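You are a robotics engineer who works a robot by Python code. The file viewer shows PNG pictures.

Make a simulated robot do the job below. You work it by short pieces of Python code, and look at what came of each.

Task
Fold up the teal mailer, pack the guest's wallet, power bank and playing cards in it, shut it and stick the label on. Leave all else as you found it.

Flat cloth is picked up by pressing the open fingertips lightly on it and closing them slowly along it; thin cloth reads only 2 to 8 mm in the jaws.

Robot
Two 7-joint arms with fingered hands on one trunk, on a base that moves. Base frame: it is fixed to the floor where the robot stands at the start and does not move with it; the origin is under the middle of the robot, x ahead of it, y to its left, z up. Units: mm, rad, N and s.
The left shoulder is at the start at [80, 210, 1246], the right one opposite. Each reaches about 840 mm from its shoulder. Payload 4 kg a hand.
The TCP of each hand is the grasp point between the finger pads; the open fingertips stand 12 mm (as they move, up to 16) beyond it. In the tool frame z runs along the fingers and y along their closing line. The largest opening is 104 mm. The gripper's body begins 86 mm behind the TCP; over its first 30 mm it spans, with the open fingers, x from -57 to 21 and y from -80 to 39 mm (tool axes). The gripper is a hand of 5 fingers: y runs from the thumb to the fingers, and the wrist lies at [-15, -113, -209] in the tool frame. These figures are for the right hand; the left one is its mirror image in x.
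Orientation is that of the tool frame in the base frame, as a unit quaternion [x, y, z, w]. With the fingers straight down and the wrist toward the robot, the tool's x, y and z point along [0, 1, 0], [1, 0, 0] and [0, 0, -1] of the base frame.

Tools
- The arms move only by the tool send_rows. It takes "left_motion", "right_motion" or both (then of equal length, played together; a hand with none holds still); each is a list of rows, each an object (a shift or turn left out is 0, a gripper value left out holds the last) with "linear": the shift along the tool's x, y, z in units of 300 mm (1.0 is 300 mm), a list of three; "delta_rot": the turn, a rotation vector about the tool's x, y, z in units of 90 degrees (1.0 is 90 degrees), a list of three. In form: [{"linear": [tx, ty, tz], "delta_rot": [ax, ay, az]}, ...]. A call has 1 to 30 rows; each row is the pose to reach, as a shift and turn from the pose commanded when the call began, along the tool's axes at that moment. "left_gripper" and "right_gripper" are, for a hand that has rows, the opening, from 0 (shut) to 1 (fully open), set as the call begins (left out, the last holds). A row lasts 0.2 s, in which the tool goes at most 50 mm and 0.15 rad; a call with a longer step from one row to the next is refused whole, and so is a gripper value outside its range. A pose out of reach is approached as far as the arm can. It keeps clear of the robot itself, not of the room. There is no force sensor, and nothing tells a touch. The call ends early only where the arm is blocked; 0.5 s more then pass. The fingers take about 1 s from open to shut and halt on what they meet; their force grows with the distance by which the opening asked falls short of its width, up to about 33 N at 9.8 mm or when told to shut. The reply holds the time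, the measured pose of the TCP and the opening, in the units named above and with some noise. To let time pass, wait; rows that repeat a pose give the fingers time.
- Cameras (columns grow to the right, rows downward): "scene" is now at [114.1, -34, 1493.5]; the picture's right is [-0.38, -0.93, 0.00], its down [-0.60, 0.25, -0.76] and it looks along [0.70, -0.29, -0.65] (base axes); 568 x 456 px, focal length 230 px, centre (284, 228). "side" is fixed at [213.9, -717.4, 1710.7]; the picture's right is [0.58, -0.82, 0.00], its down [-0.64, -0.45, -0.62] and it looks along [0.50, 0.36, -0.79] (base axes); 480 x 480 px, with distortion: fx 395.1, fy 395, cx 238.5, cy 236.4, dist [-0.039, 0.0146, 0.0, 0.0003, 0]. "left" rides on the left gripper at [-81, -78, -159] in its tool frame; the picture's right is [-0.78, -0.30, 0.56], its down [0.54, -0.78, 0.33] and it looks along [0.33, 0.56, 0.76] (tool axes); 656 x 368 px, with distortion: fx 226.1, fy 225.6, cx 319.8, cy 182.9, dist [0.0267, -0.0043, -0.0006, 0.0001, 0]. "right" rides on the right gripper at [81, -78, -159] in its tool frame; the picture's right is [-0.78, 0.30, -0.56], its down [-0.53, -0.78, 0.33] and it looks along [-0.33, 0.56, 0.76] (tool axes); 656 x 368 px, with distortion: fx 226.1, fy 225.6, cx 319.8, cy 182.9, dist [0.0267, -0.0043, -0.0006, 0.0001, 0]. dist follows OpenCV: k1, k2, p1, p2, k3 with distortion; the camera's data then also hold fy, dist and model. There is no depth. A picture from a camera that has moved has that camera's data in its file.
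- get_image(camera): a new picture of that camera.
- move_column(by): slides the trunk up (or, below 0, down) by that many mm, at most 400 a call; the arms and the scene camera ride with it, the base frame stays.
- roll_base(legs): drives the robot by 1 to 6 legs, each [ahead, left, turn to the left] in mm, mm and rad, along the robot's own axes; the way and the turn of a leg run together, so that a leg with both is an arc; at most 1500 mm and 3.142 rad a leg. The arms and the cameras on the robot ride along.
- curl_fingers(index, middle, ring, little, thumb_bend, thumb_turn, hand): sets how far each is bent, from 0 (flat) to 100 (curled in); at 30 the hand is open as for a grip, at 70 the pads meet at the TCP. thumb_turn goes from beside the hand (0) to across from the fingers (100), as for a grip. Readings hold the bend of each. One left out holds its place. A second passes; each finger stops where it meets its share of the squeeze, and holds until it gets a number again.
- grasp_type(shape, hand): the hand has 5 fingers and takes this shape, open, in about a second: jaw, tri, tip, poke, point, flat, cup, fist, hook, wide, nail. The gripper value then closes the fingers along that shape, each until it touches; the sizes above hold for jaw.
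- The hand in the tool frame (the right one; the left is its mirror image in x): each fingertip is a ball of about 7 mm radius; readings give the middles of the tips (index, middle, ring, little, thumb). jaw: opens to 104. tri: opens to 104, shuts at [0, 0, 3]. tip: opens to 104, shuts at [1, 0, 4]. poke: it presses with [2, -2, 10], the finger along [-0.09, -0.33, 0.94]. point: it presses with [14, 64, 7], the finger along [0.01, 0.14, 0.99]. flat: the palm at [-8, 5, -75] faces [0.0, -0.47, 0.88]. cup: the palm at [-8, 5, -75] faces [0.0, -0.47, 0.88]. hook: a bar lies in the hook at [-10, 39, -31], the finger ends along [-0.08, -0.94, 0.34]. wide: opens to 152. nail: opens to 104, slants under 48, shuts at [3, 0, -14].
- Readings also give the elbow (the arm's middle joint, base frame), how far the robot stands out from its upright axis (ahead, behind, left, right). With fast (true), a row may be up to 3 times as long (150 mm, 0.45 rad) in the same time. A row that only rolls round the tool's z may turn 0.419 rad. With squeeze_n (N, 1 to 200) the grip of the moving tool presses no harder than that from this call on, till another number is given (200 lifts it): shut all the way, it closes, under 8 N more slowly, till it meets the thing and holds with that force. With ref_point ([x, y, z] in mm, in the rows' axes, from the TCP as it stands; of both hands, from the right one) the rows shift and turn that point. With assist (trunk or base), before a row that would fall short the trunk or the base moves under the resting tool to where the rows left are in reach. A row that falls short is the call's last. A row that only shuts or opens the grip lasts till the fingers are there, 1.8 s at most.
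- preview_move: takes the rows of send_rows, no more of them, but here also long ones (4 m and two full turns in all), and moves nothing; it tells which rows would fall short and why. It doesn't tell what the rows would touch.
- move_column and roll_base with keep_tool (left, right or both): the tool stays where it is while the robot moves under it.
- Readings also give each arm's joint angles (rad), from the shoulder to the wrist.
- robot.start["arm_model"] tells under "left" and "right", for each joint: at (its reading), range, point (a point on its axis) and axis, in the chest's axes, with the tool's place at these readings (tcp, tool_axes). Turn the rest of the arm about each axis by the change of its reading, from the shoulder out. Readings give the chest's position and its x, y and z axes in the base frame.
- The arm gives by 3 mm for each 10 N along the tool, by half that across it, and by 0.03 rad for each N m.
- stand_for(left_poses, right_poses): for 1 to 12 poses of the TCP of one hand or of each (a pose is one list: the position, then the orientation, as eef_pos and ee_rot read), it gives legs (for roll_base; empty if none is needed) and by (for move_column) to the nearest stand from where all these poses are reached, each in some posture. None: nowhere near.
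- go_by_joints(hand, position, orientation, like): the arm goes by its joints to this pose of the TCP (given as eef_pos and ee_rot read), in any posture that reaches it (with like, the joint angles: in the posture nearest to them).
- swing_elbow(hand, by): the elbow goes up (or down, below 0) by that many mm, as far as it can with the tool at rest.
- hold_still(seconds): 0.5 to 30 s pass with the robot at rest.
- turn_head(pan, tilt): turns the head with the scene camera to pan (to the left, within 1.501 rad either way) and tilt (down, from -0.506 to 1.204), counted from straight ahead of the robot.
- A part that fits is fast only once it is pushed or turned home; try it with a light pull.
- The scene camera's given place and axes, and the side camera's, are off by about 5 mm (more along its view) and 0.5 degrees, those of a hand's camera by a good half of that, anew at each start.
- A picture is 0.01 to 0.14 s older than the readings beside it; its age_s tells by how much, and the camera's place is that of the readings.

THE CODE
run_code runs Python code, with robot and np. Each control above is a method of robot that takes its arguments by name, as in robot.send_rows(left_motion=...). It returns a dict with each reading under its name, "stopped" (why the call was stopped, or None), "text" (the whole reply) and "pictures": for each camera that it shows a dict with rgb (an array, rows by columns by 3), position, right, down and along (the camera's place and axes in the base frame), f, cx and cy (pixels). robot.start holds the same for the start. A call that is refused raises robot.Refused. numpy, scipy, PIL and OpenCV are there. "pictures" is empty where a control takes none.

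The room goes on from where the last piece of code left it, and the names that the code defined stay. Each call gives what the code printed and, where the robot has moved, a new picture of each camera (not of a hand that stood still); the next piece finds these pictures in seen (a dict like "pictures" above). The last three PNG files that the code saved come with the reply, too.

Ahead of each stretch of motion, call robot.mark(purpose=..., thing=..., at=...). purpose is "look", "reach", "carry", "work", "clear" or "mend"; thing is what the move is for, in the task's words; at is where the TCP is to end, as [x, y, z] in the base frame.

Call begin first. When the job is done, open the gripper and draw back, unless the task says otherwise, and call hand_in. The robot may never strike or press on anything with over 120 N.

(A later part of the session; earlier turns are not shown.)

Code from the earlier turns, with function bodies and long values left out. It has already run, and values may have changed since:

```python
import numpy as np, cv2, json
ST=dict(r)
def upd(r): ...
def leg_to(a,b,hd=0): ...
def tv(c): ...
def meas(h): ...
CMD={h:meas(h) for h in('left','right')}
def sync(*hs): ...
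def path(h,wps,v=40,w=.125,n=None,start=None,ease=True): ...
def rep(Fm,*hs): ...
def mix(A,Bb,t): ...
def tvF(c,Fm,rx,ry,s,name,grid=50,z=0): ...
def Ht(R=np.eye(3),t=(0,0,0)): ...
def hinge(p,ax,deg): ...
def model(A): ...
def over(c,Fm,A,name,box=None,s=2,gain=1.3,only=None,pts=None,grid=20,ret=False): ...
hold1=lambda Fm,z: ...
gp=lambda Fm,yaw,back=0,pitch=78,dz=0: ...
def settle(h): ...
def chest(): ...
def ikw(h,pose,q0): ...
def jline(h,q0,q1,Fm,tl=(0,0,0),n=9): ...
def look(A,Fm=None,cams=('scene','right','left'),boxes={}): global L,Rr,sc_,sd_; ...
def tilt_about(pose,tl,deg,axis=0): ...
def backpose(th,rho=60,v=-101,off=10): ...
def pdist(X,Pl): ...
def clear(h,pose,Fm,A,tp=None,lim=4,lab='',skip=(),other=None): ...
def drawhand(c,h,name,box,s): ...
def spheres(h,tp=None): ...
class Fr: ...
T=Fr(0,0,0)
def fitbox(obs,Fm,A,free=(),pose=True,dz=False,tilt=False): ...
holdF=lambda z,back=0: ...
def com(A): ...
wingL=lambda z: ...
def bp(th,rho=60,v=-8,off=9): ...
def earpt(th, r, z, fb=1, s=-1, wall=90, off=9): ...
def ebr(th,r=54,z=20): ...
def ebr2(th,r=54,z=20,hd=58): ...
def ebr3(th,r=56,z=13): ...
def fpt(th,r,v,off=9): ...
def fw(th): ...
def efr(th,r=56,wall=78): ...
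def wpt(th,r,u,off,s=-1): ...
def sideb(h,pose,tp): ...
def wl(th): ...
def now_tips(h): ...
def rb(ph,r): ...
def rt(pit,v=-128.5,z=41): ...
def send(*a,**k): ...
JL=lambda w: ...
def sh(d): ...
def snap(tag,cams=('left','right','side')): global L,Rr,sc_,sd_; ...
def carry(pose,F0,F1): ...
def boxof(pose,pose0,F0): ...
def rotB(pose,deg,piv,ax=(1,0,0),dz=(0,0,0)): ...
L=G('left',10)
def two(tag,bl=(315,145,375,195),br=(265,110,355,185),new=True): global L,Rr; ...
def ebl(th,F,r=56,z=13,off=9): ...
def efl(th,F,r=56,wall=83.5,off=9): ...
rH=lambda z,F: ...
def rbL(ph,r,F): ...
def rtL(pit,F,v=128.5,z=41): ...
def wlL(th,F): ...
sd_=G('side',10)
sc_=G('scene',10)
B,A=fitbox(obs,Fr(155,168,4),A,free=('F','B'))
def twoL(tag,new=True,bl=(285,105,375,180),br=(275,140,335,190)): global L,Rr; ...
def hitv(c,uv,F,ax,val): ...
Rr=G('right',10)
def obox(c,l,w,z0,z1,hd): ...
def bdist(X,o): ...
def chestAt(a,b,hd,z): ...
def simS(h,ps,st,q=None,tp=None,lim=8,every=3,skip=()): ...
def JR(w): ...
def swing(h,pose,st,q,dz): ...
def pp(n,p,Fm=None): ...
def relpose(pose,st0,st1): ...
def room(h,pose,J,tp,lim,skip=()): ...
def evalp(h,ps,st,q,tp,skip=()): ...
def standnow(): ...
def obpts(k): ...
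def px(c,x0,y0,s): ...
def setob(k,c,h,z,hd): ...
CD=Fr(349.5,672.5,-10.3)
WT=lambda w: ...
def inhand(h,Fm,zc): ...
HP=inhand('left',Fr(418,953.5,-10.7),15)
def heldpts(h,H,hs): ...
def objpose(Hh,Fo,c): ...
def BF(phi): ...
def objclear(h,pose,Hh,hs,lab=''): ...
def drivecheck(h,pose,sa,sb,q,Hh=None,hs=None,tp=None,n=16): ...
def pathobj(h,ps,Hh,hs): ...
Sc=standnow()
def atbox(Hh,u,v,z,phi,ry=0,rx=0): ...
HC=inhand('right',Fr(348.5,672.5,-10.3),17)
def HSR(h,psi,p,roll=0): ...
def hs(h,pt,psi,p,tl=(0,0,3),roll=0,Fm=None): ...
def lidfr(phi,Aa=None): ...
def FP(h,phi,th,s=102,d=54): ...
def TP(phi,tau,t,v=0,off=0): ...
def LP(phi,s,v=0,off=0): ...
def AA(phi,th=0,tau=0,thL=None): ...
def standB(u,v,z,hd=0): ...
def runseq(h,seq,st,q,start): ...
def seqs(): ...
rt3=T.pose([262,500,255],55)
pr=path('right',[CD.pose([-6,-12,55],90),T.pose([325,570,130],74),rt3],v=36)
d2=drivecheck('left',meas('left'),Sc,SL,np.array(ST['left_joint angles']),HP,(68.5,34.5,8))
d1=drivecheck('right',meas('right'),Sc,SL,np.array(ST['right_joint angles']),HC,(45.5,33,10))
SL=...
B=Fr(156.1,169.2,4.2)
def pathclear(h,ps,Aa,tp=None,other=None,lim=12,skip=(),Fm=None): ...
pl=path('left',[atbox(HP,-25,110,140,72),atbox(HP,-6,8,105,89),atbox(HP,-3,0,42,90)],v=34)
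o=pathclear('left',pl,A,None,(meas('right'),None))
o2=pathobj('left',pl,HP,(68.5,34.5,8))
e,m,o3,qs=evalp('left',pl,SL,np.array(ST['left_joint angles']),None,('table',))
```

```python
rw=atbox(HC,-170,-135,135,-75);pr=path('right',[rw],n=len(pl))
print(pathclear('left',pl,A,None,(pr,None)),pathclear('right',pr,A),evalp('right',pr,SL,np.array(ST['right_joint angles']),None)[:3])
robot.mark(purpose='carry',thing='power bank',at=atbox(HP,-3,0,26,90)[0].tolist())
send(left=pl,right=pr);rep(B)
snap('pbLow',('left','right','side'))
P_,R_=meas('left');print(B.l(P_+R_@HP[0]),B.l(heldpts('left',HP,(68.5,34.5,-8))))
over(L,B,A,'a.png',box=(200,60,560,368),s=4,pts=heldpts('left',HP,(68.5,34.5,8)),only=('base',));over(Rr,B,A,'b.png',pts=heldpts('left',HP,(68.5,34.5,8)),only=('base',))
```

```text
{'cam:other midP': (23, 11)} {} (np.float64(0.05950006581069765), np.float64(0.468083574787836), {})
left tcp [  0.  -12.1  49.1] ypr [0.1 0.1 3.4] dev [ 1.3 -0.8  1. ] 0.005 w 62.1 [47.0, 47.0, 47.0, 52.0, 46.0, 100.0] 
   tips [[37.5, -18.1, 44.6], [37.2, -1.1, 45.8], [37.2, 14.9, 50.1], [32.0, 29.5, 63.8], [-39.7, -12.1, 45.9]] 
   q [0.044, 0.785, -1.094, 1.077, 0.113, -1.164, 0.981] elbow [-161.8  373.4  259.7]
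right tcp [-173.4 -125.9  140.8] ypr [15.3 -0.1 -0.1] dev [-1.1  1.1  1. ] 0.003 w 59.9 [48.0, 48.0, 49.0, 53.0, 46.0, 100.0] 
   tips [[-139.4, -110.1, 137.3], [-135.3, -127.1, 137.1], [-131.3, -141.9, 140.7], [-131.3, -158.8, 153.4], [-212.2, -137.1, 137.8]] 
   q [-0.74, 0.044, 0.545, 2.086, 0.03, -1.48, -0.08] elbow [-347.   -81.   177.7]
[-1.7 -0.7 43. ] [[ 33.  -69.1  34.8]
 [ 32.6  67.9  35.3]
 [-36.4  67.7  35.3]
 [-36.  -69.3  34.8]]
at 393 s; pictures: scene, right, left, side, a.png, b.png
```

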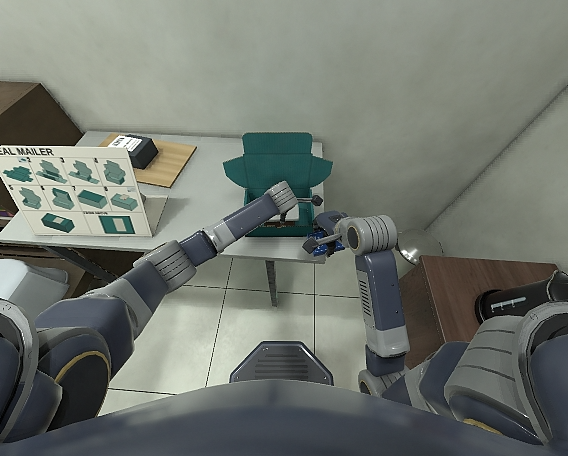

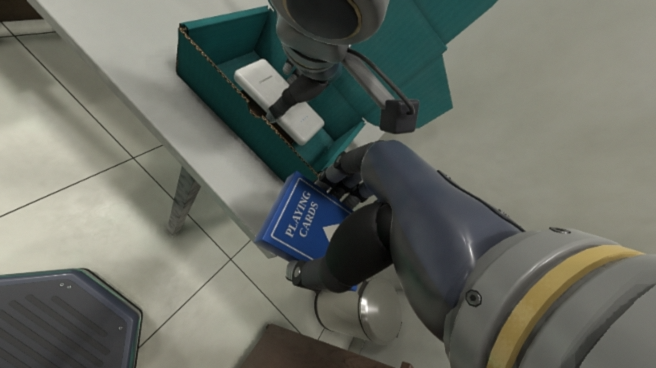

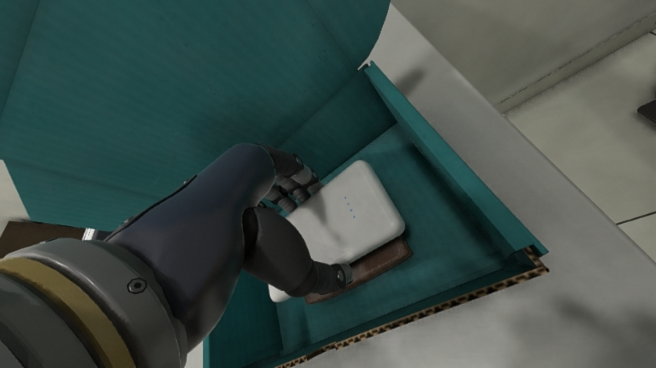

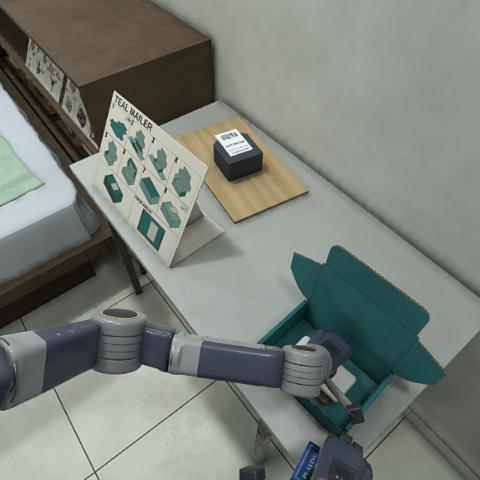

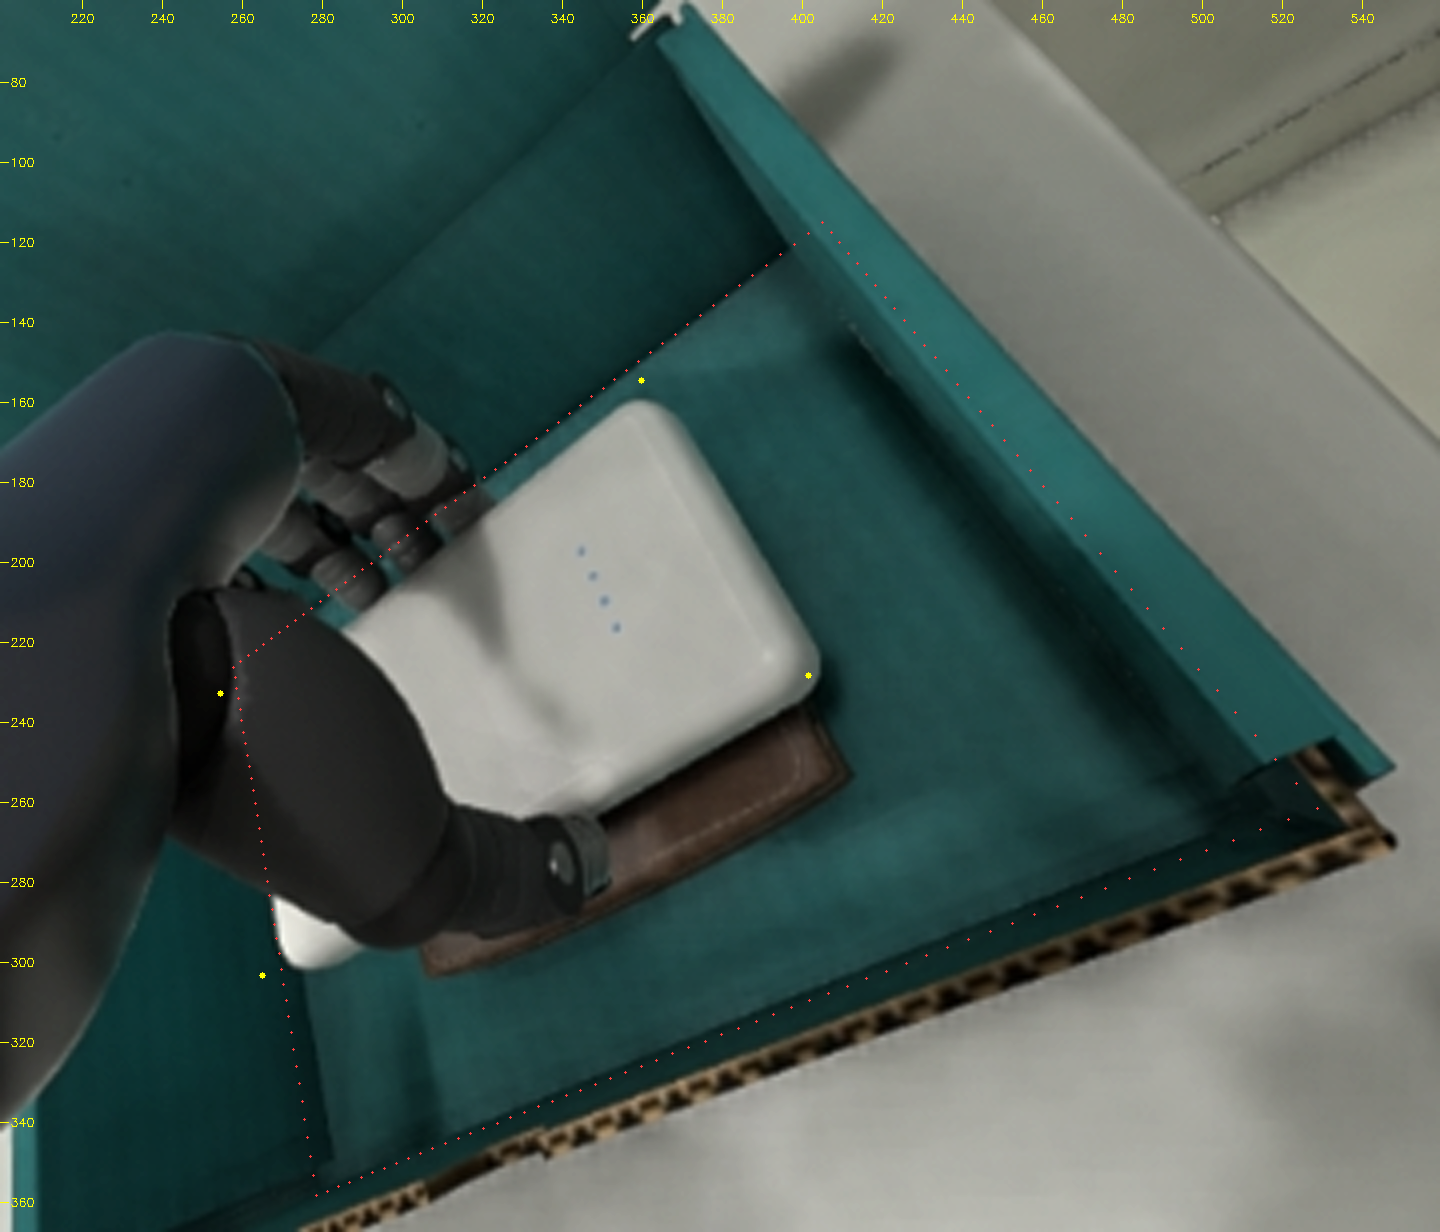

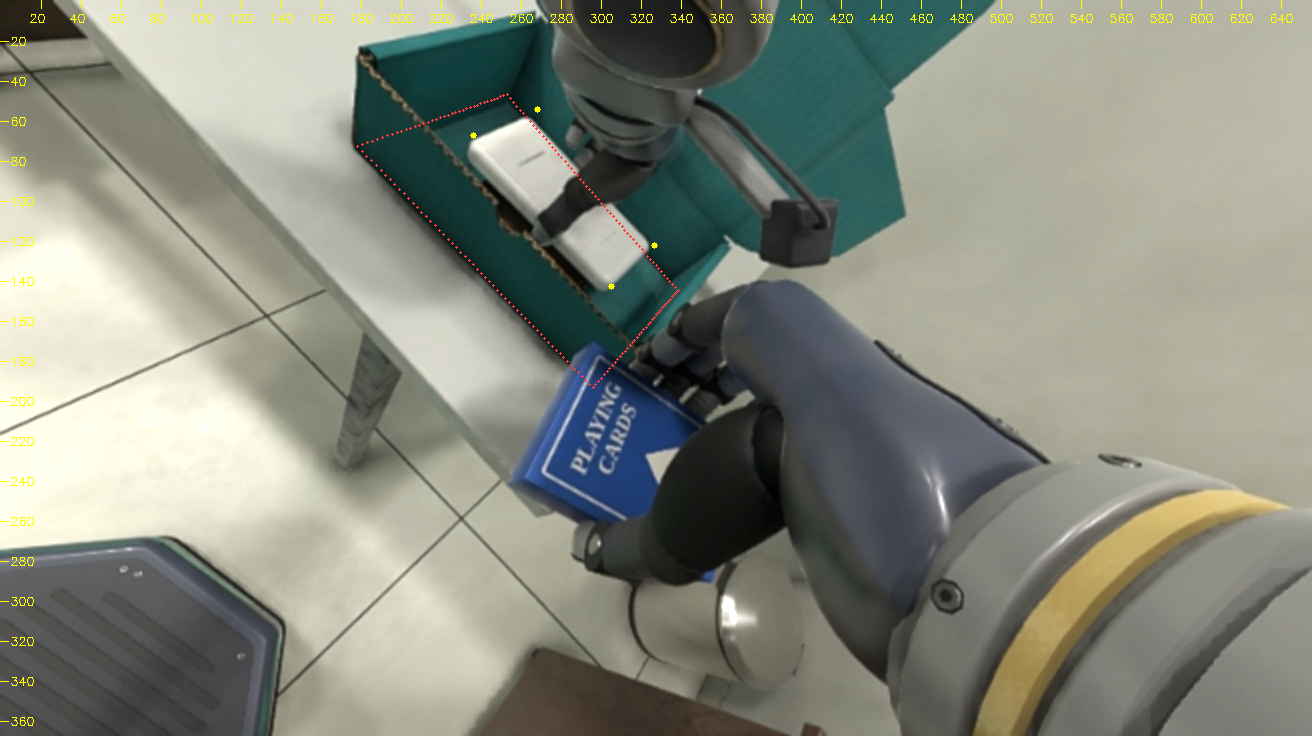

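```python
p5=atbox(HP,-3,0,24.5,90)
send(left=path('left',[p5],v=8));rep(B,'left')
robot.mark(purpose='clear',thing='power bank',at=p5[0].tolist())
send(left=[p5]*2,lg=77/104);rep(B,'left')
snap('pbDown',('left','right'))
over(L,B,A,'a.png',box=(200,60,560,368),s=4,pts=B.w([[sx*33-2,sy*68,33] for sx in(-1,1) for sy in(-1,1)]),only=('base',))
lpre=hs('left',np.array([45,235,188.]),50,28)
pl=path('left',[atbox(HP,-6,3,90,90),B.pose([-18,60,135],-8,8),B.pose([-5,170,170],-30,30,-25),lpre],v=40,w=.135)
pr0=path('right',[atbox(HC,-60,-45,125,-85),atbox(HC,-8,-3,108,-90),atbox(HC,-3,0,60,-90)],v=30)
pr=[CMD['right']]*(len(pl)-len(pr0))+pr0 if len(pl)>len(pr0)+4 else [CMD['right']]*4+pr0
print(len(pl),len(pr0),len(pr))
print(pathclear('left',pl,A,None,(pr,None)),pathclear('right',pr,A),pathobj('right',pr,HC,(45.5,33,10)))
simS('left',pl,None,skip=('table',));simS('right',pr,None,skip=('table',))
```

```text
left tcp [ -0.7 -13.   31.3] ypr [0.1 0.2 3.5] dev [ 0.6 -1.6  0.7] 0.006 w 62.1 [47.0, 47.0, 47.0, 52.0, 46.0, 100.0] 
   tips [[36.8, -19.0, 26.9], [36.5, -1.9, 28.1], [36.5, 14.0, 32.4], [31.3, 28.6, 46.1], [-40.4, -12.9, 28.1]] 
   q [0.038, 0.78, -1.124, 1.033, 0.11, -1.119, 1.012] elbow [-162.9  371.1  257.2]
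left tcp [ -0.9 -12.6  30.2] ypr [0.1 0.1 3.4] dev [ 0.4 -1.3 -0.4] 0.005 w 78.5 [40.0, 40.0, 40.0, 43.0, 40.0, 99.0] 
   tips [[45.2, -17.9, 26.1], [45.2, -1.9, 27.3], [45.2, 15.0, 31.0], [42.7, 28.6, 45.4], [-46.5, -11.9, 26.7]] 
   q [0.04, 0.78, -1.124, 1.031, 0.112, -1.117, 1.011] elbow [-162.9  371.1  257.2]
18 10 18
{'cam:other midP': (26, 0)} {} {}
0 e0 [0.06, 0.8, -1.12, 1.1, 0.14, -1.18, 0.98] el [-159.  378.  261.] wr [ 40. 153. 265.] {}
3 e0 [0.46, 0.7, -1.18, 1.55, 0.17, -1.2, 0.71] el [-211.  444.  242.] wr [ -3. 244. 326.] {}
6 e0 [1.0, 0.61, -1.25, 1.63, 0.78, -0.81, 0.1] el [-300.  489.  226.] wr [-25. 401. 310.] {}
9 e0 [1.14, 0.63, -1.21, 1.43, 1.49, -0.71, -0.42] el [-318.  501.  230.] wr [-21. 491. 274.] {}
12 e0 [1.19, 0.58, -1.2, 1.46, 1.31, -0.6, 0.01] el [-332.  490.  221.] wr [-35. 496. 269.] {}
15 e0 [1.14, 0.5, -1.11, 1.5, 0.92, -0.56, 0.63] el [-331.  467.  209.] wr [-38. 481. 271.] {}
17 e0 [1.04, 0.45, -1.0, 1.51, 0.68, -0.59, 0.95] el [-324.  450.  202.] wr [-33. 467. 274.] {}
0 e0 [-0.74, 0.05, 0.55, 2.08, 0.03, -1.48, -0.08] el [-347.  -80.  176.] wr [-108.  -21.  349.] {}
3 e0 [-0.74, 0.05, 0.55, 2.08, 0.03, -1.48, -0.08] el [-347.  -80.  176.] wr [-108.  -21.  349.] {}
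6 e0 [-0.74, 0.05, 0.55, 2.08, 0.03, -1.48, -0.08] el [-347.  -80.  176.] wr [-108.  -21.  349.] {}
9 e0 [-0.77, 0.19, 0.51, 1.94, -0.1, -1.46, -0.01] el [-317.  -49.  179.] wr [-77.  16. 348.] {}
12 e0 [-0.78, 0.44, 0.47, 1.61, -0.31, -1.37, 0.14] el [-270.    5.  198.] wr [-18.  86. 341.] {}
15 e0 [-0.76, 0.66, 0.44, 1.22, -0.48, -1.21, 0.34] el [-229.   45.  228.] wr [ 37. 151. 319.] {}
17 e0 [-0.75, 0.63, 0.44, 1.1, -0.49, -1.07, 0.39] el [-232.   39.  223.] wr [ 41. 154. 275.] {}
at 396 s; pictures: scene, left, side, a.png
```

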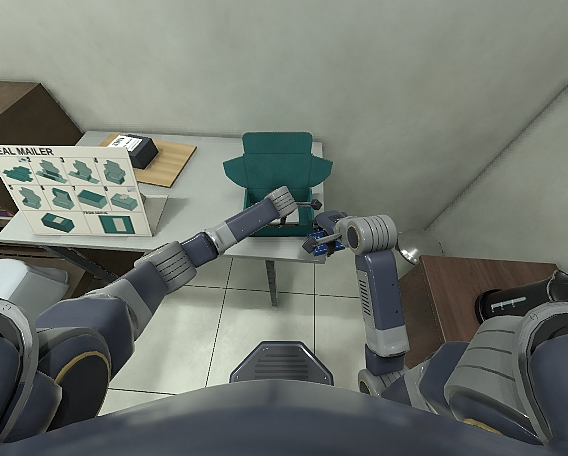

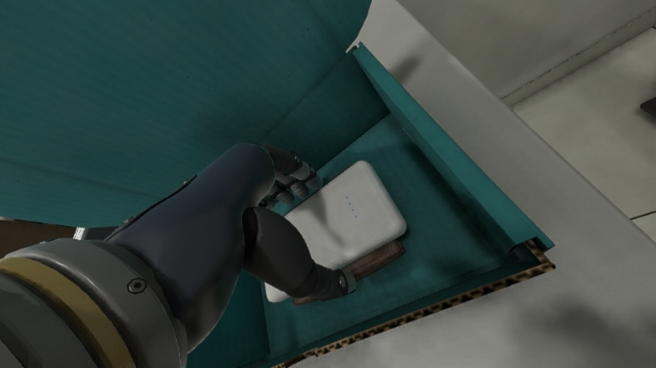

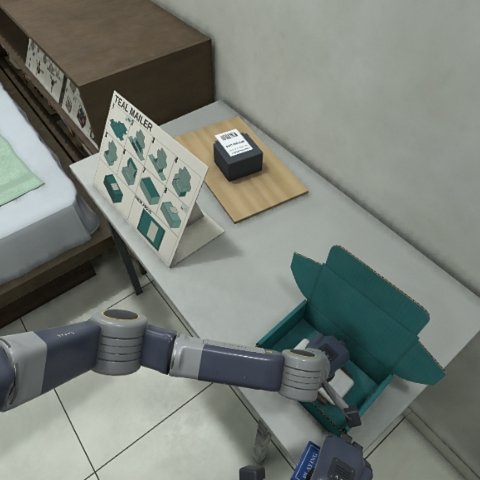

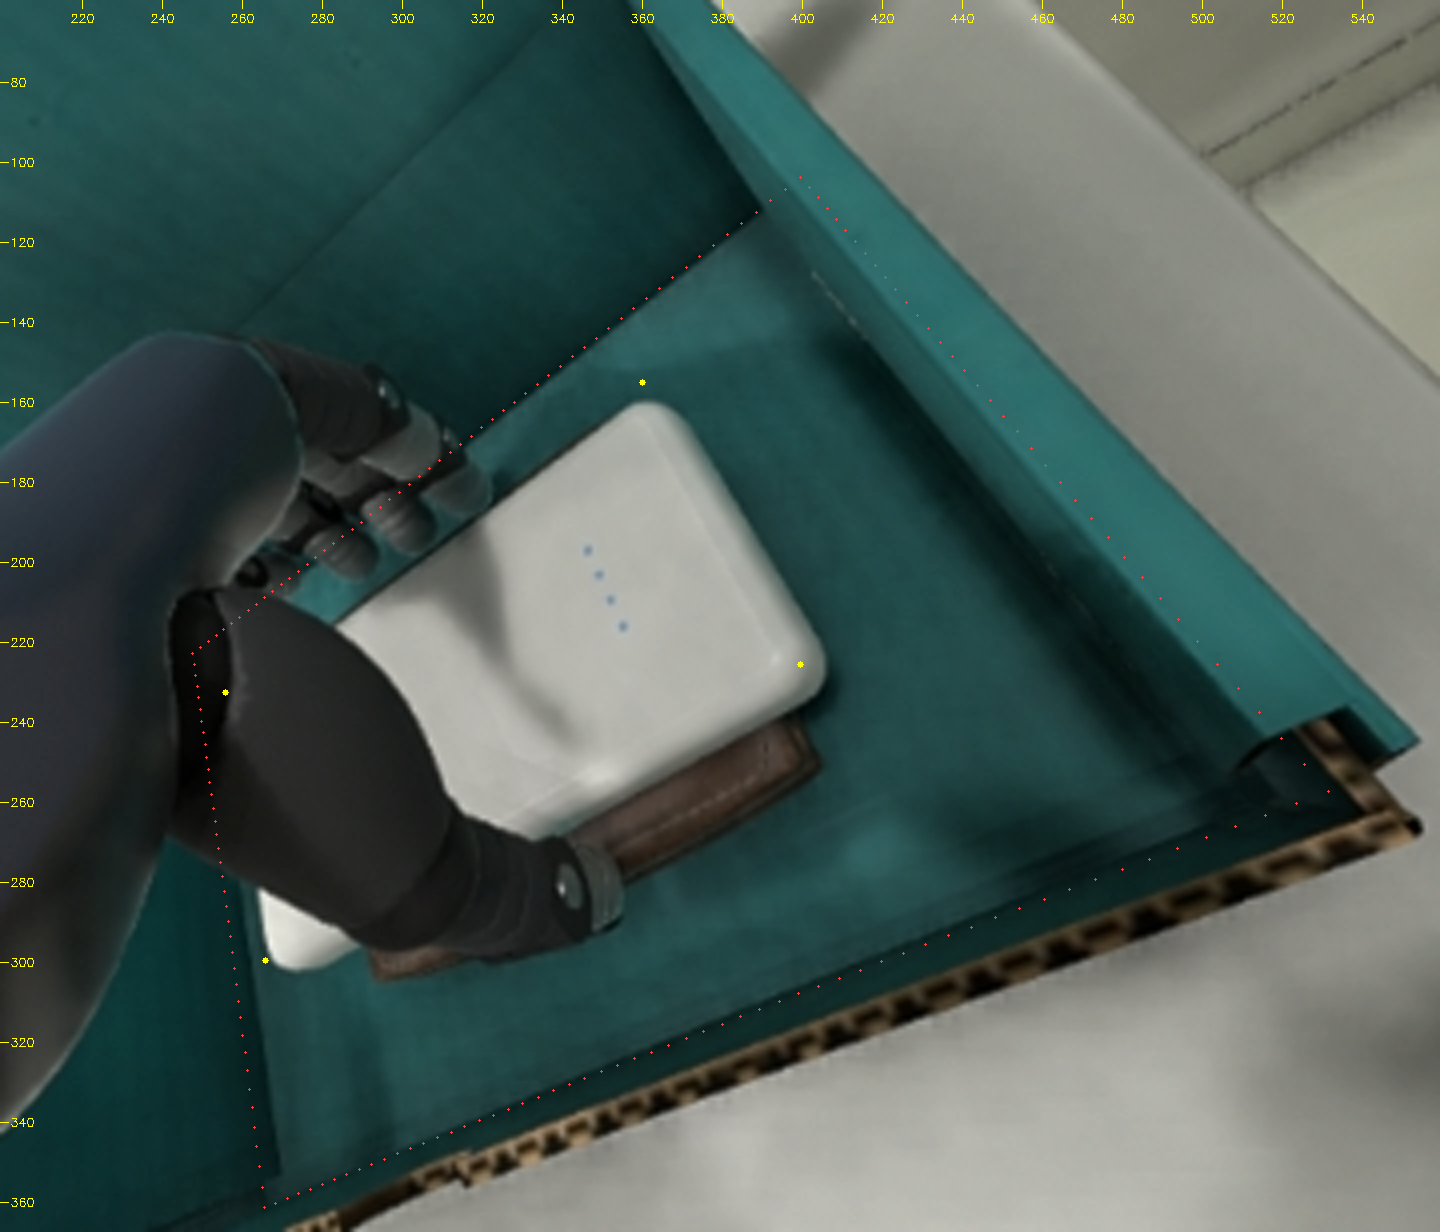

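```python
robot.mark(purpose='carry',thing='playing cards',at=atbox(HC,-3,0,44,-90)[0].tolist())
send(left=pl,right=pr);rep(B)
snap('cLow',('left','right','side'))
P_,R_=meas('right');print(B.l(P_+R_@HC[0]),B.l(heldpts('right',HC,(45.5,33,-10))))
over(Rr,B,A,'a.png',box=(140,80,500,368),s=4,pts=np.vstack([heldpts('right',HC,(45.5,33,10)),B.w([[sx*33-2,sy*68,33] for sx in(-1,1) for sy in(-1,1)])]),only=('base',));over(L,B,A,'b.png')
```

```text
left tcp [ 43.4 237.8 187.9] ypr [ 39.6   0.3 -62.1] dev [ 0.1  0.8 -1.5] 0.004 w 78.1 [40.0, 40.0, 40.0, 40.0, 40.0, 99.0] 
   tips [[82.7, 262.8, 191.1], [77.7, 268.8, 177.1], [71.1, 276.7, 163.2], [58.2, 292.7, 156.7], [10.2, 206.5, 185.7]] 
   q [1.016, 0.429, -0.949, 1.513, 0.679, -0.604, 0.909] elbow [-323.6  441.1  197.9]
right tcp [-2.8  8.4 67.7] ypr [ 0.2 -0.   0. ] dev [0.4 0.1 2.9] 0.004 w 59.3 [48.0, 48.0, 49.0, 53.0, 47.0, 100.0] 
   tips [[33.3, 13.2, 63.5], [33.2, -2.4, 63.6], [33.7, -18.1, 67.6], [29.2, -34.4, 80.3], [-42.8, 8.4, 64.2]] 
   q [-0.754, 0.627, 0.449, 1.117, -0.487, -1.08, 0.382] elbow [-234.    38.5  221.4]
[-2.6  0.1 62.9] [[-35.5  45.6  52.8]
 [-35.6 -45.4  52.7]
 [ 30.4 -45.4  53. ]
 [ 30.5  45.6  53.1]]
at 400 s; pictures: scene, right, left, side, a.png, b.png
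```

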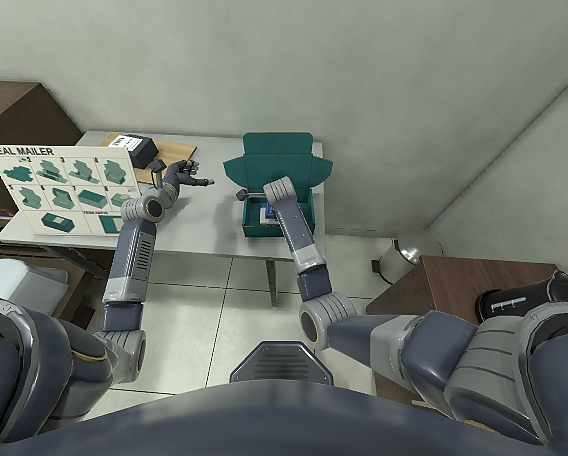

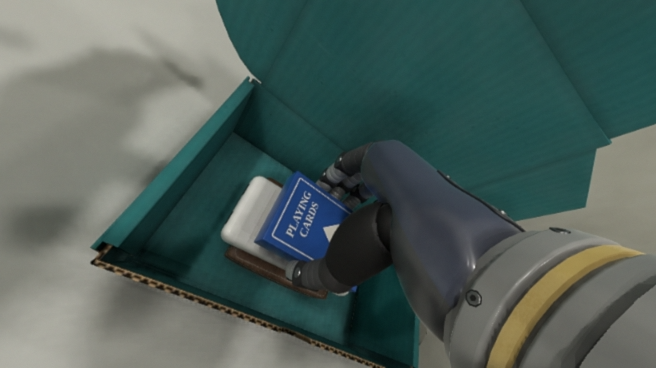

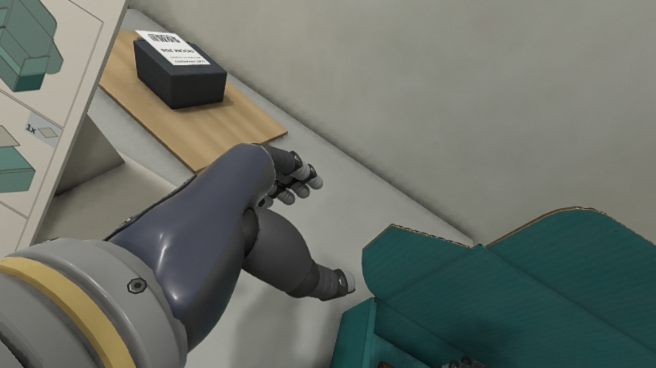

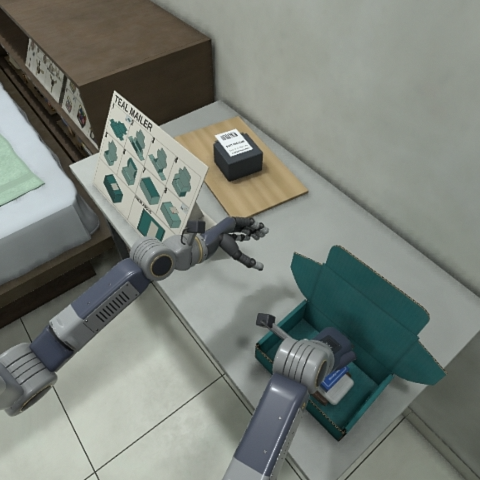

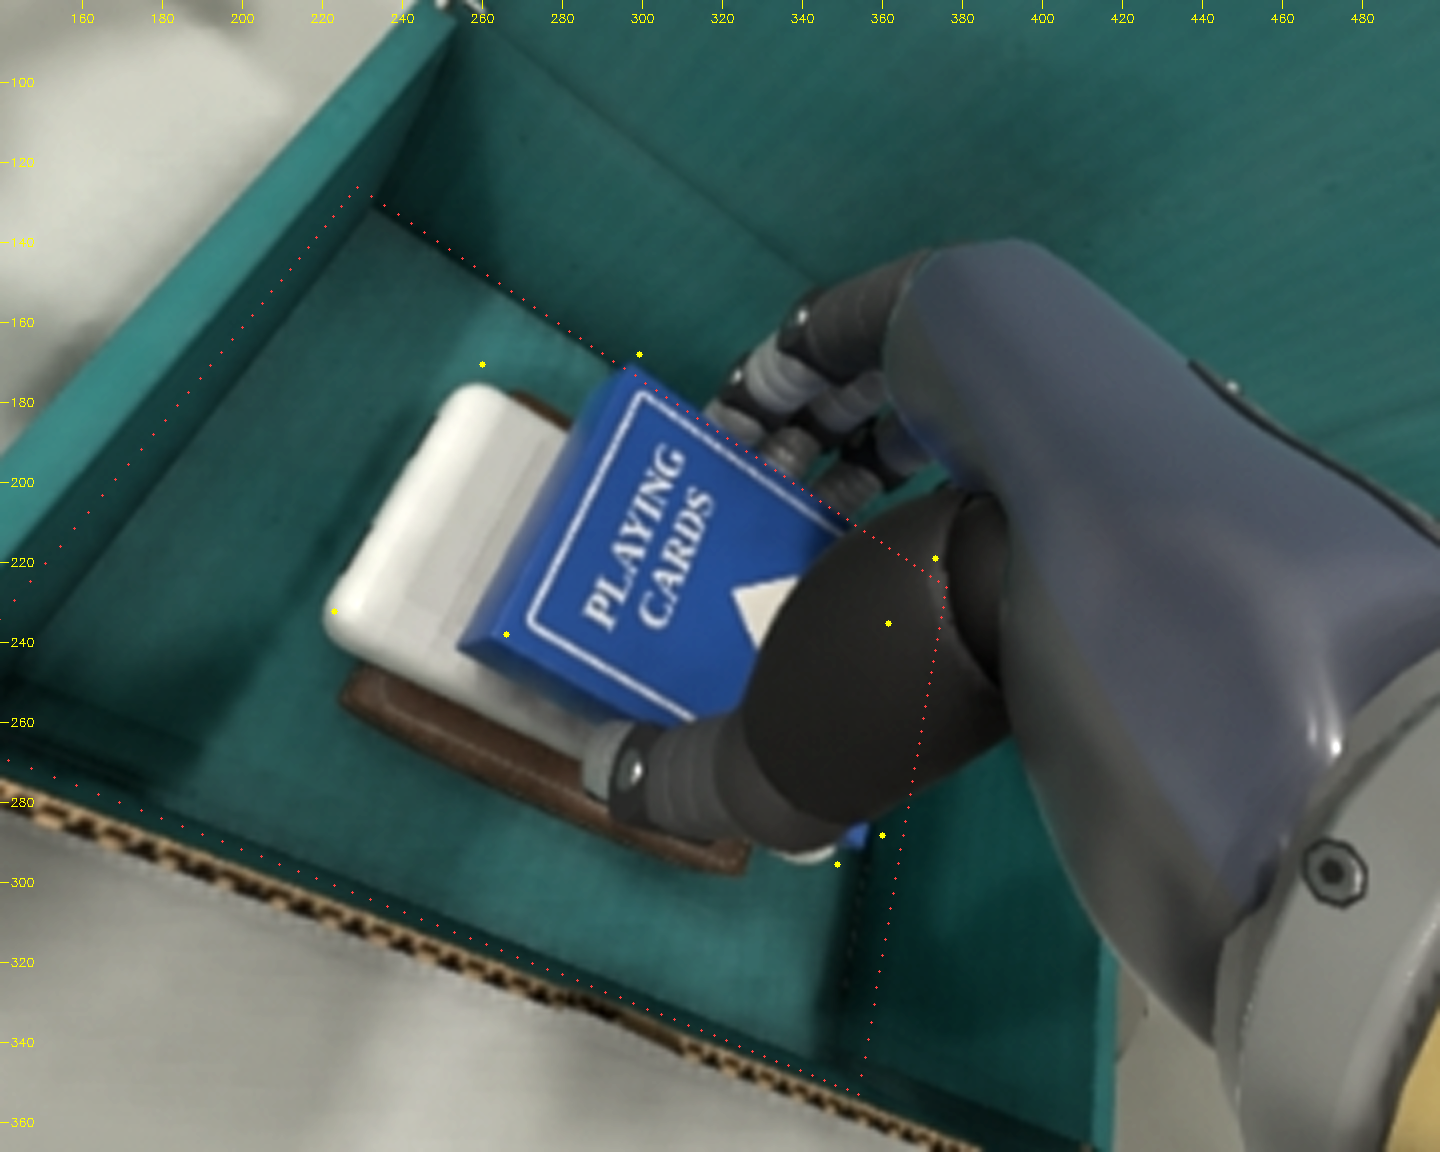

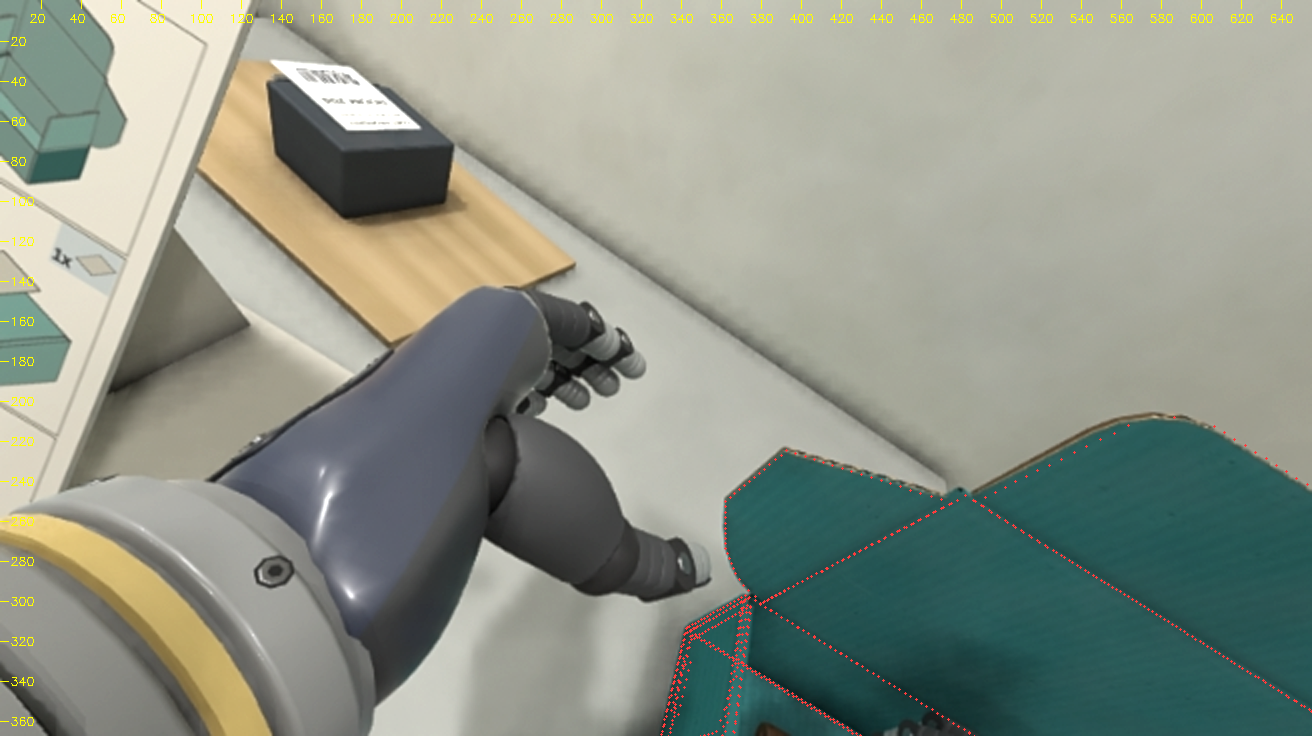

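```python
c5=atbox(HC,-3,0,41,-90)
send(right=path('right',[c5],v=8));rep(B,'right')
robot.mark(purpose='clear',thing='playing cards',at=c5[0].tolist())
send(right=[c5]*2,rg=74/152);rep(B,'right')
snap('cDown',('right','side'))
over(Rr,B,A,'a.png',box=(140,80,500,368),s=4,only=('base',))
P0=180-A['B']
def tk(tau,pitch,t=58,phi=None,v=8): return B.pose(TP(phi or P0,tau,t,v),0,pitch,tl=(0,0,3))
pA=path('right',[B.pose([-8,8,85],0,0),B.pose([-15,8,200],0,12),B.pose([10,8,310],0,27),B.pose([62,8,338],0,35),tk(0,35,100)],v=45)
print(len(pA),pathclear('right',pA,A,JR(74)))
q=simS('right',pA,None,skip=('table','box'))
pB=path('right',[tk(0,35)],start=pA[-1],v=15);print(pathclear('right',pB,A,JR(40)))
pC=[tk(t,np.interp(t,[0,20,45,70,100],[35,48,58,66,72])) for t in np.arange(0,101,10)]
q=simS('right',pB+pC,None,q,skip=('table','box'))
print(pathclear('right',pC,[AA(P0,0,t) for t in np.arange(0,101,10)],JR(1),lim=4))
rpre=hs('right',np.array([45,-235,188.]),50,28)
pD=path('right',[B.pose(TP(P0,92,100,0),3,70),B.pose([-45,-90,205],15,62,30),rpre],start=pC[-1],v=40,w=.135);print(len(pD),pathclear('right',pD,AA(P0,0,60),JR(50)))
q=simS('right',pD,None,q,skip=('table','box'))
```

```text
right tcp [-2.8  8.1 48.4] ypr [ 0.2 -0.1 -0.1] dev [ 0.4 -0.2  2.6] 0.003 w 59.3 [48.0, 48.0, 48.0, 53.0, 46.0, 100.0] 
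   tips [[31.9, 14.4, 44.2], [33.2, -2.7, 44.3], [33.7, -18.4, 48.3], [29.2, -34.7, 61.0], [-43.0, 7.0, 45.6]] 
   q [-0.747, 0.614, 0.445, 1.068, -0.494, -1.026, 0.407] elbow [-236.2   34.1  218.3]
right tcp [-2.   9.  47.9] ypr [ 0.2 -0.1 -0.1] dev [1.2 0.6 2.1] 0.003 w 74.5 [41.0, 42.0, 42.0, 42.0, 41.0, 99.0] 
   tips [[42.0, 15.8, 43.4], [42.4, -2.0, 43.8], [42.1, -17.6, 48.3], [43.0, -33.4, 60.5], [-46.9, 8.4, 44.8]] 
   q [-0.749, 0.611, 0.445, 1.068, -0.492, -1.025, 0.408] elbow [-237.4   33.2  223.1]
9 {}
0 e0 [-0.75, 0.62, 0.45, 1.12, -0.48, -1.09, 0.38] el [-235.   39.  223.] wr [ 37. 154. 279.] {}
3 e0 [-0.83, 0.62, 0.39, 1.5, -0.55, -1.26, 0.34] el [-245.   45.  222.] wr [-13. 150. 381.] {}
6 e0 [-0.8, 0.73, 0.32, 1.58, -0.64, -1.16, 0.3] el [-222.   62.  241.] wr [-23. 149. 448.] {}
8 e0 [-0.71, 0.81, 0.32, 1.38, -0.66, -0.94, 0.34] el [-196.   64.  258.] wr [ 28. 153. 437.] {}
{'litD:tuck': (11, 3)}
0 e0 [-0.71, 0.8, 0.32, 1.37, -0.66, -0.93, 0.35] el [-199.   62.  254.] wr [ 28. 153. 430.] {}
3 e0 [-0.72, 0.73, 0.33, 1.35, -0.68, -0.86, 0.41] el [-211.   52.  241.] wr [ 27. 153. 395.] {}
6 e0 [-0.78, 0.54, 0.33, 1.44, -0.95, -0.63, 0.71] el [-252.   24.  211.] wr [-12. 150. 341.] {}
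9 e0 [-0.84, 0.37, 0.32, 1.44, -1.53, -0.51, 1.32] el [-287.   -8.  191.] wr [-44. 148. 277.] {}
12 e0 [-0.77, 0.29, 0.19, 1.32, -2.04, -0.61, 1.9] el [-296.  -32.  185.] wr [-56. 147. 215.] {}
14 e0 [-0.71, 0.29, 0.12, 1.2, -2.25, -0.71, 2.14] el [-293.  -36.  184.] wr [-54. 147. 178.] {}
{'idxD:tuck': (-2, 0), 'midD:tuck': (-1, 0), 'ringD:tuck': (-4, 0), 'litD:tuck': (-6, 1), 'thD:tuck': (-6, 10)}
14 {'idxD:tuck': (5, 0), 'midD:tuck': (4, 0), 'ringD:tuck': (5, 0)}
0 e0 [-0.74, 0.2, 0.13, 1.32, -2.19, -0.67, 2.08] el [-312.  -52.  180.] wr [-76. 135. 186.] {}
3 e0 [-0.71, -0.04, 0.19, 1.61, -2.05, -0.45, 2.29] el [-363. -103.  179.] wr [-113.   62.  199.] {}
6 e0 [-0.77, -0.13, 0.51, 1.69, -2.31, -0.12, 2.97] el [-384. -120.  183.] wr [-100.  -24.  203.] {}
9 e0 [1.64, -0.24, -1.39, 1.71, -2.31, 0.47, 2.97] el [-358.  -10.  187.] wr [-69. -77. 236.] {}
10 e11 [1.84, -0.36, -1.43, 1.71, -2.37, 0.63, 2.97] el [-336.   27.  198.] wr [-63. -92. 240.] {}
11 e36 [1.84, -0.41, -1.35, 1.69, -2.34, 0.66, 2.97] el [-333.   40.  204.] wr [-67. -98. 230.] {}
12 e62 [1.84, -0.41, -1.3, 1.66, -2.28, 0.65, 2.97] el [-332.   41.  204.] wr [ -70. -105.  216.] {}
13 e74 [1.84, -0.39, -1.3, 1.63, -2.24, 0.63, 2.97] el [-333.   37.  202.] wr [ -70. -109.  208.] {}
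at 403 s; pictures: scene, right, side, a.png
```

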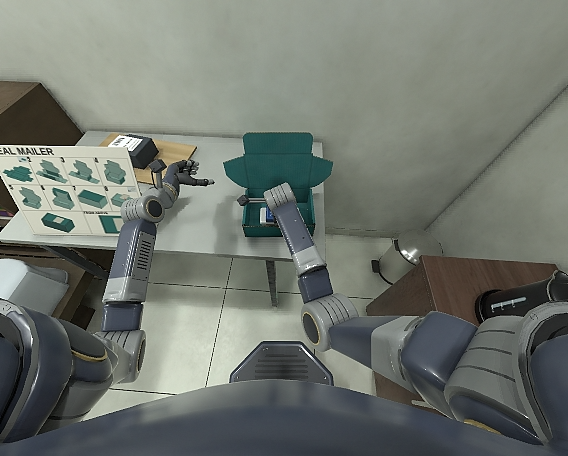

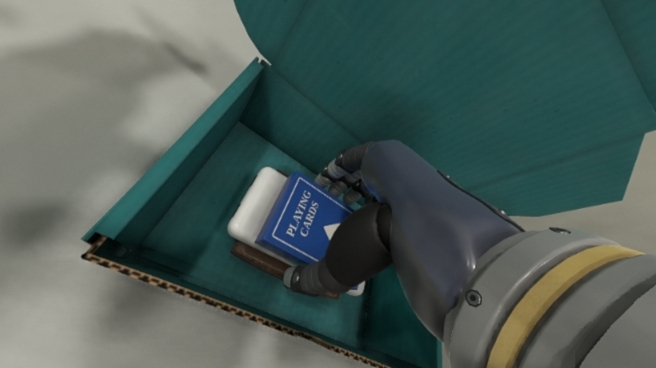

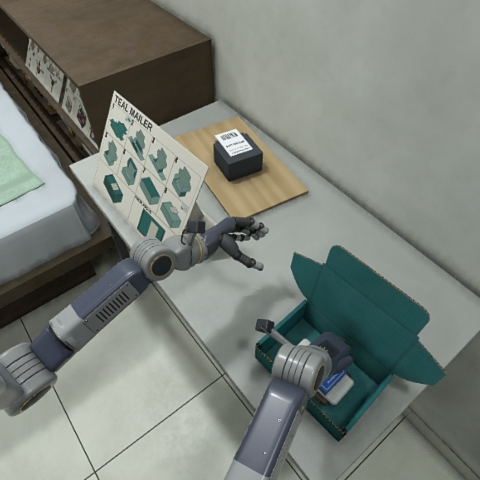

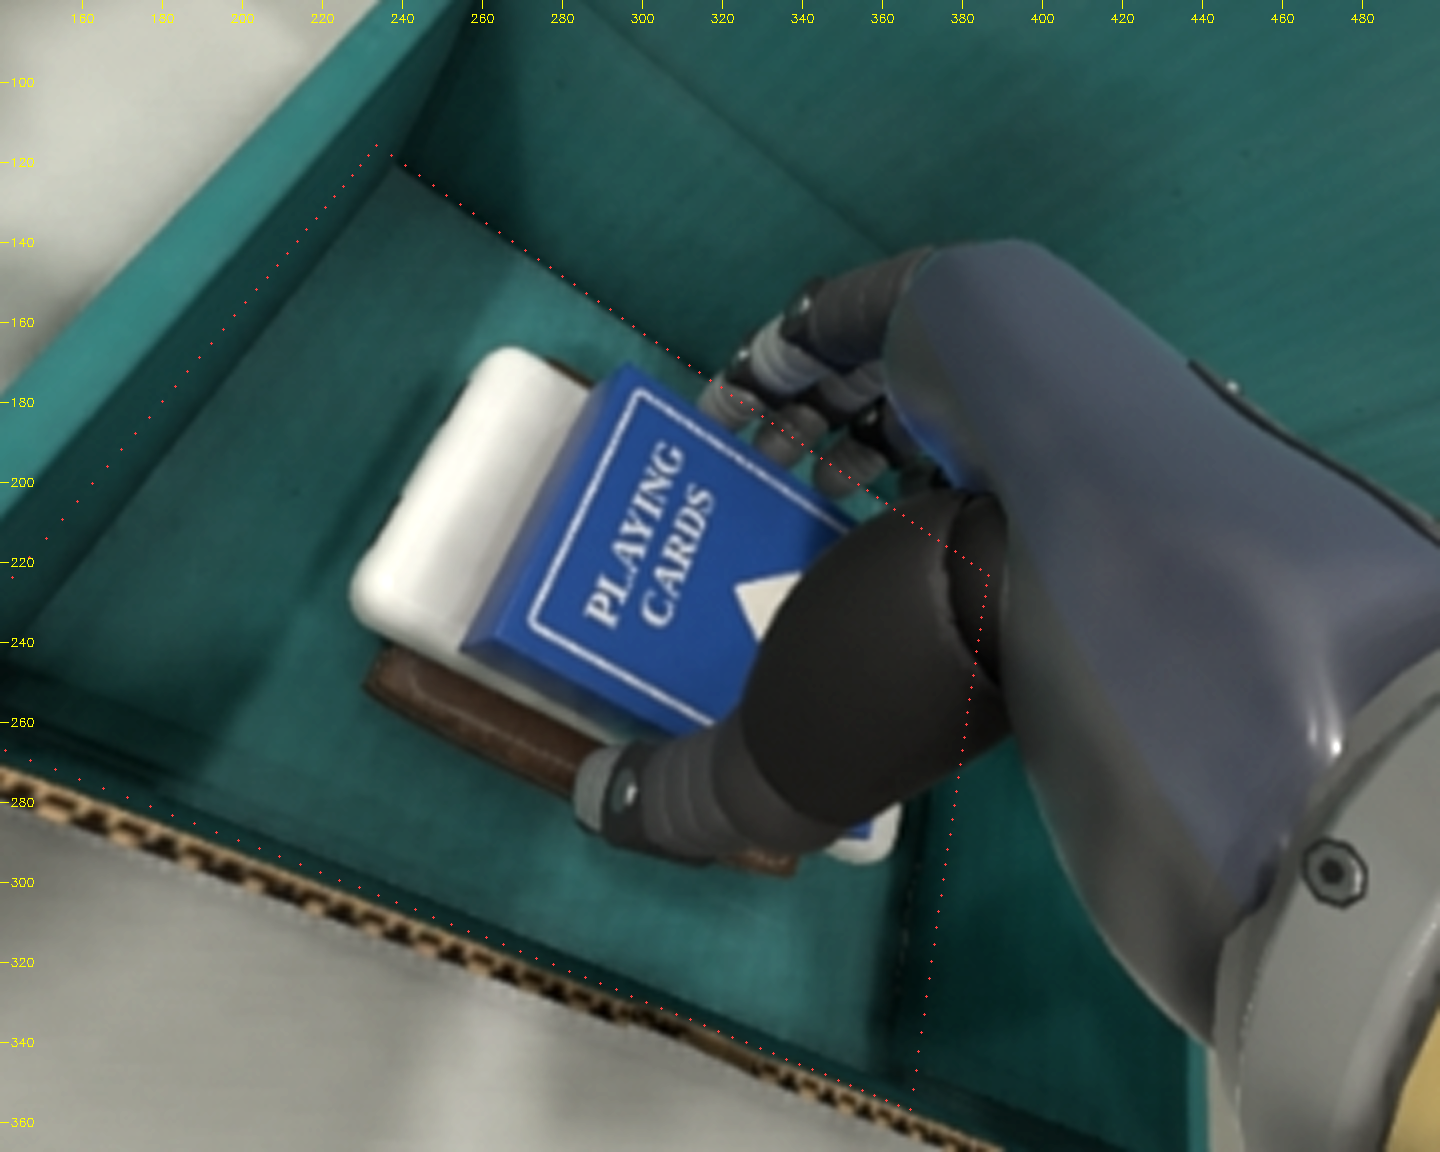

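```python
qC=simS('right',pA+pB+pC,None,skip=('table','box'),every=99)
def flapseq(h):
    return [hs(h,FP(h,P0,0,d=92),50,26),hs(h,FP(h,P0,0),50,26),hs(h,FP(h,P0,45),35,26),hs(h,FP(h,P0,97),33,26),hs(h,FP(h,66,96),33,28),hs(h,FP(h,42,95),33,30)]
for wv in ([B.pose(TP(P0,88,102,0),3,62),B.pose([-62,-60,235],12,42,8),B.pose([-20,-170,205],25,25,35),rpre],):
    pD=path('right',wv,start=pC[-1],v=40,w=.135);print(len(pD),pathclear('right',pD,AA(P0,0,55),JR(50)))
    q=simS('right',pD,None,qC,skip=('table','box'),every=2);print('--')
    q=simS('right',path('right',flapseq('right'),start=rpre,v=25),None,q,skip=('table','box'),every=2)
print('left');q=simS('left',path('left',flapseq('left'),v=25),None,skip=('table','box'),every=2)
pp('rpre',rpre,B)
```

```text
0 e0 [-0.75, 0.62, 0.45, 1.12, -0.48, -1.09, 0.38] el [-235.   39.  223.] wr [ 37. 154. 279.] {}
23 e0 [-0.71, 0.29, 0.12, 1.2, -2.25, -0.71, 2.14] el [-293.  -36.  184.] wr [-54. 147. 178.] {}
18 {'idxD:tuck': (4, 0), 'midD:tuck': (3, 0), 'ringD:tuck': (6, 0), 'litD:tuck': (11, 0)}
0 e0 [-0.77, 0.22, 0.18, 1.36, -2.07, -0.62, 1.95] el [-310.  -47.  181.] wr [-73. 137. 201.] {}
2 e0 [-0.88, 0.06, 0.29, 1.74, -1.24, -0.5, 1.2] el [-344.  -82.  177.] wr [-115.   92.  262.] {}
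4 e0 [-0.77, -0.0, 0.4, 1.96, -0.22, -0.58, 0.35] el [-357.  -92.  178.] wr [-111.   20.  310.] {}
6 e0 [-0.55, 0.12, 0.57, 1.91, 0.53, -0.87, -0.24] el [-328.  -63.  178.] wr [-65. -61. 323.] {}
8 e0 [-0.3, 0.36, 0.68, 1.66, 0.78, -1.27, -0.47] el [-258.  -40.  191.] wr [  -5. -143.  317.] {}
10 e0 [-0.19, 0.47, 0.73, 1.5, 0.79, -1.38, -0.44] el [-223.  -40.  203.] wr [  22. -183.  303.] {}
12 e0 [-0.23, 0.44, 0.79, 1.49, 0.78, -1.23, -0.27] el [-232.  -37.  201.] wr [  14. -188.  287.] {}
14 e0 [-0.29, 0.42, 0.85, 1.49, 0.72, -1.08, -0.05] el [-239.  -31.  199.] wr [  10. -180.  277.] {}
16 e0 [-0.38, 0.42, 0.9, 1.5, 0.58, -0.93, 0.24] el [-245.  -22.  199.] wr [  11. -160.  274.] {}
17 e0 [-0.41, 0.43, 0.91, 1.5, 0.53, -0.89, 0.32] el [-246.  -18.  199.] wr [  12. -153.  274.] {}
--
0 e0 [-0.41, 0.46, 0.91, 1.45, 0.52, -0.86, 0.31] el [-237.  -14.  203.] wr [  25. -145.  270.] {}
2 e0 [-0.47, 0.5, 0.89, 1.36, 0.49, -0.74, 0.34] el [-232.   -3.  209.] wr [  45. -108.  261.] {}
4 e0 [-0.72, 0.44, 0.98, 1.45, 0.23, -0.6, 0.65] el [-266.   12.  202.] wr [ 22. -52. 261.] {}
6 e0 [-1.17, 0.46, 1.29, 1.58, -0.31, -0.49, 1.15] el [-314.   43.  206.] wr [-21.   7. 262.] {}
8 e0 [-1.39, 0.53, 1.47, 1.6, -0.53, -0.45, 1.28] el [-340.   68.  218.] wr [-43.  43. 259.] {}
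10 e0 [-1.65, 0.48, 1.71, 1.64, -0.59, -0.39, 1.38] el [-378.   53.  213.] wr [-78.  40. 228.] {}
12 e0 [-1.74, 0.49, 1.84, 1.59, -0.62, -0.31, 1.4] el [-390.   54.  215.] wr [-90.  39. 201.] {}
left
0 e0 [0.95, 0.46, -0.93, 1.45, 0.66, -0.56, 0.96] el [-312.  449.  203.] wr [-20. 461. 270.] {}
2 e0 [0.77, 0.49, -0.88, 1.37, 0.52, -0.48, 1.13] el [-289.  442.  206.] wr [  6. 426. 261.] {}
4 e0 [0.57, 0.36, -0.71, 1.47, 0.08, -0.54, 1.44] el [-300.  399.  190.] wr [ -9. 370. 261.] {}
6 e0 [0.35, 0.21, -0.6, 1.61, -0.46, -0.67, 1.89] el [-327.  364.  180.] wr [-44. 304. 262.] {}
8 e0 [0.26, 0.17, -0.62, 1.64, -0.63, -0.76, 2.05] el [-336.  357.  178.] wr [-62. 265. 259.] {}
10 e0 [0.28, 0.01, -0.62, 1.66, -0.73, -0.68, 2.06] el [-380.  342.  177.] wr [-94. 263. 228.] {}
12 e0 [0.29, -0.05, -0.61, 1.62, -0.82, -0.62, 2.12] el [-397.  335.  178.] wr [-107.  261.  200.] {}
rpre [  43.3 -237.   189.4] [-40.   0.  62.]
at 403 s; pictures: none, as the robot has not moved
```

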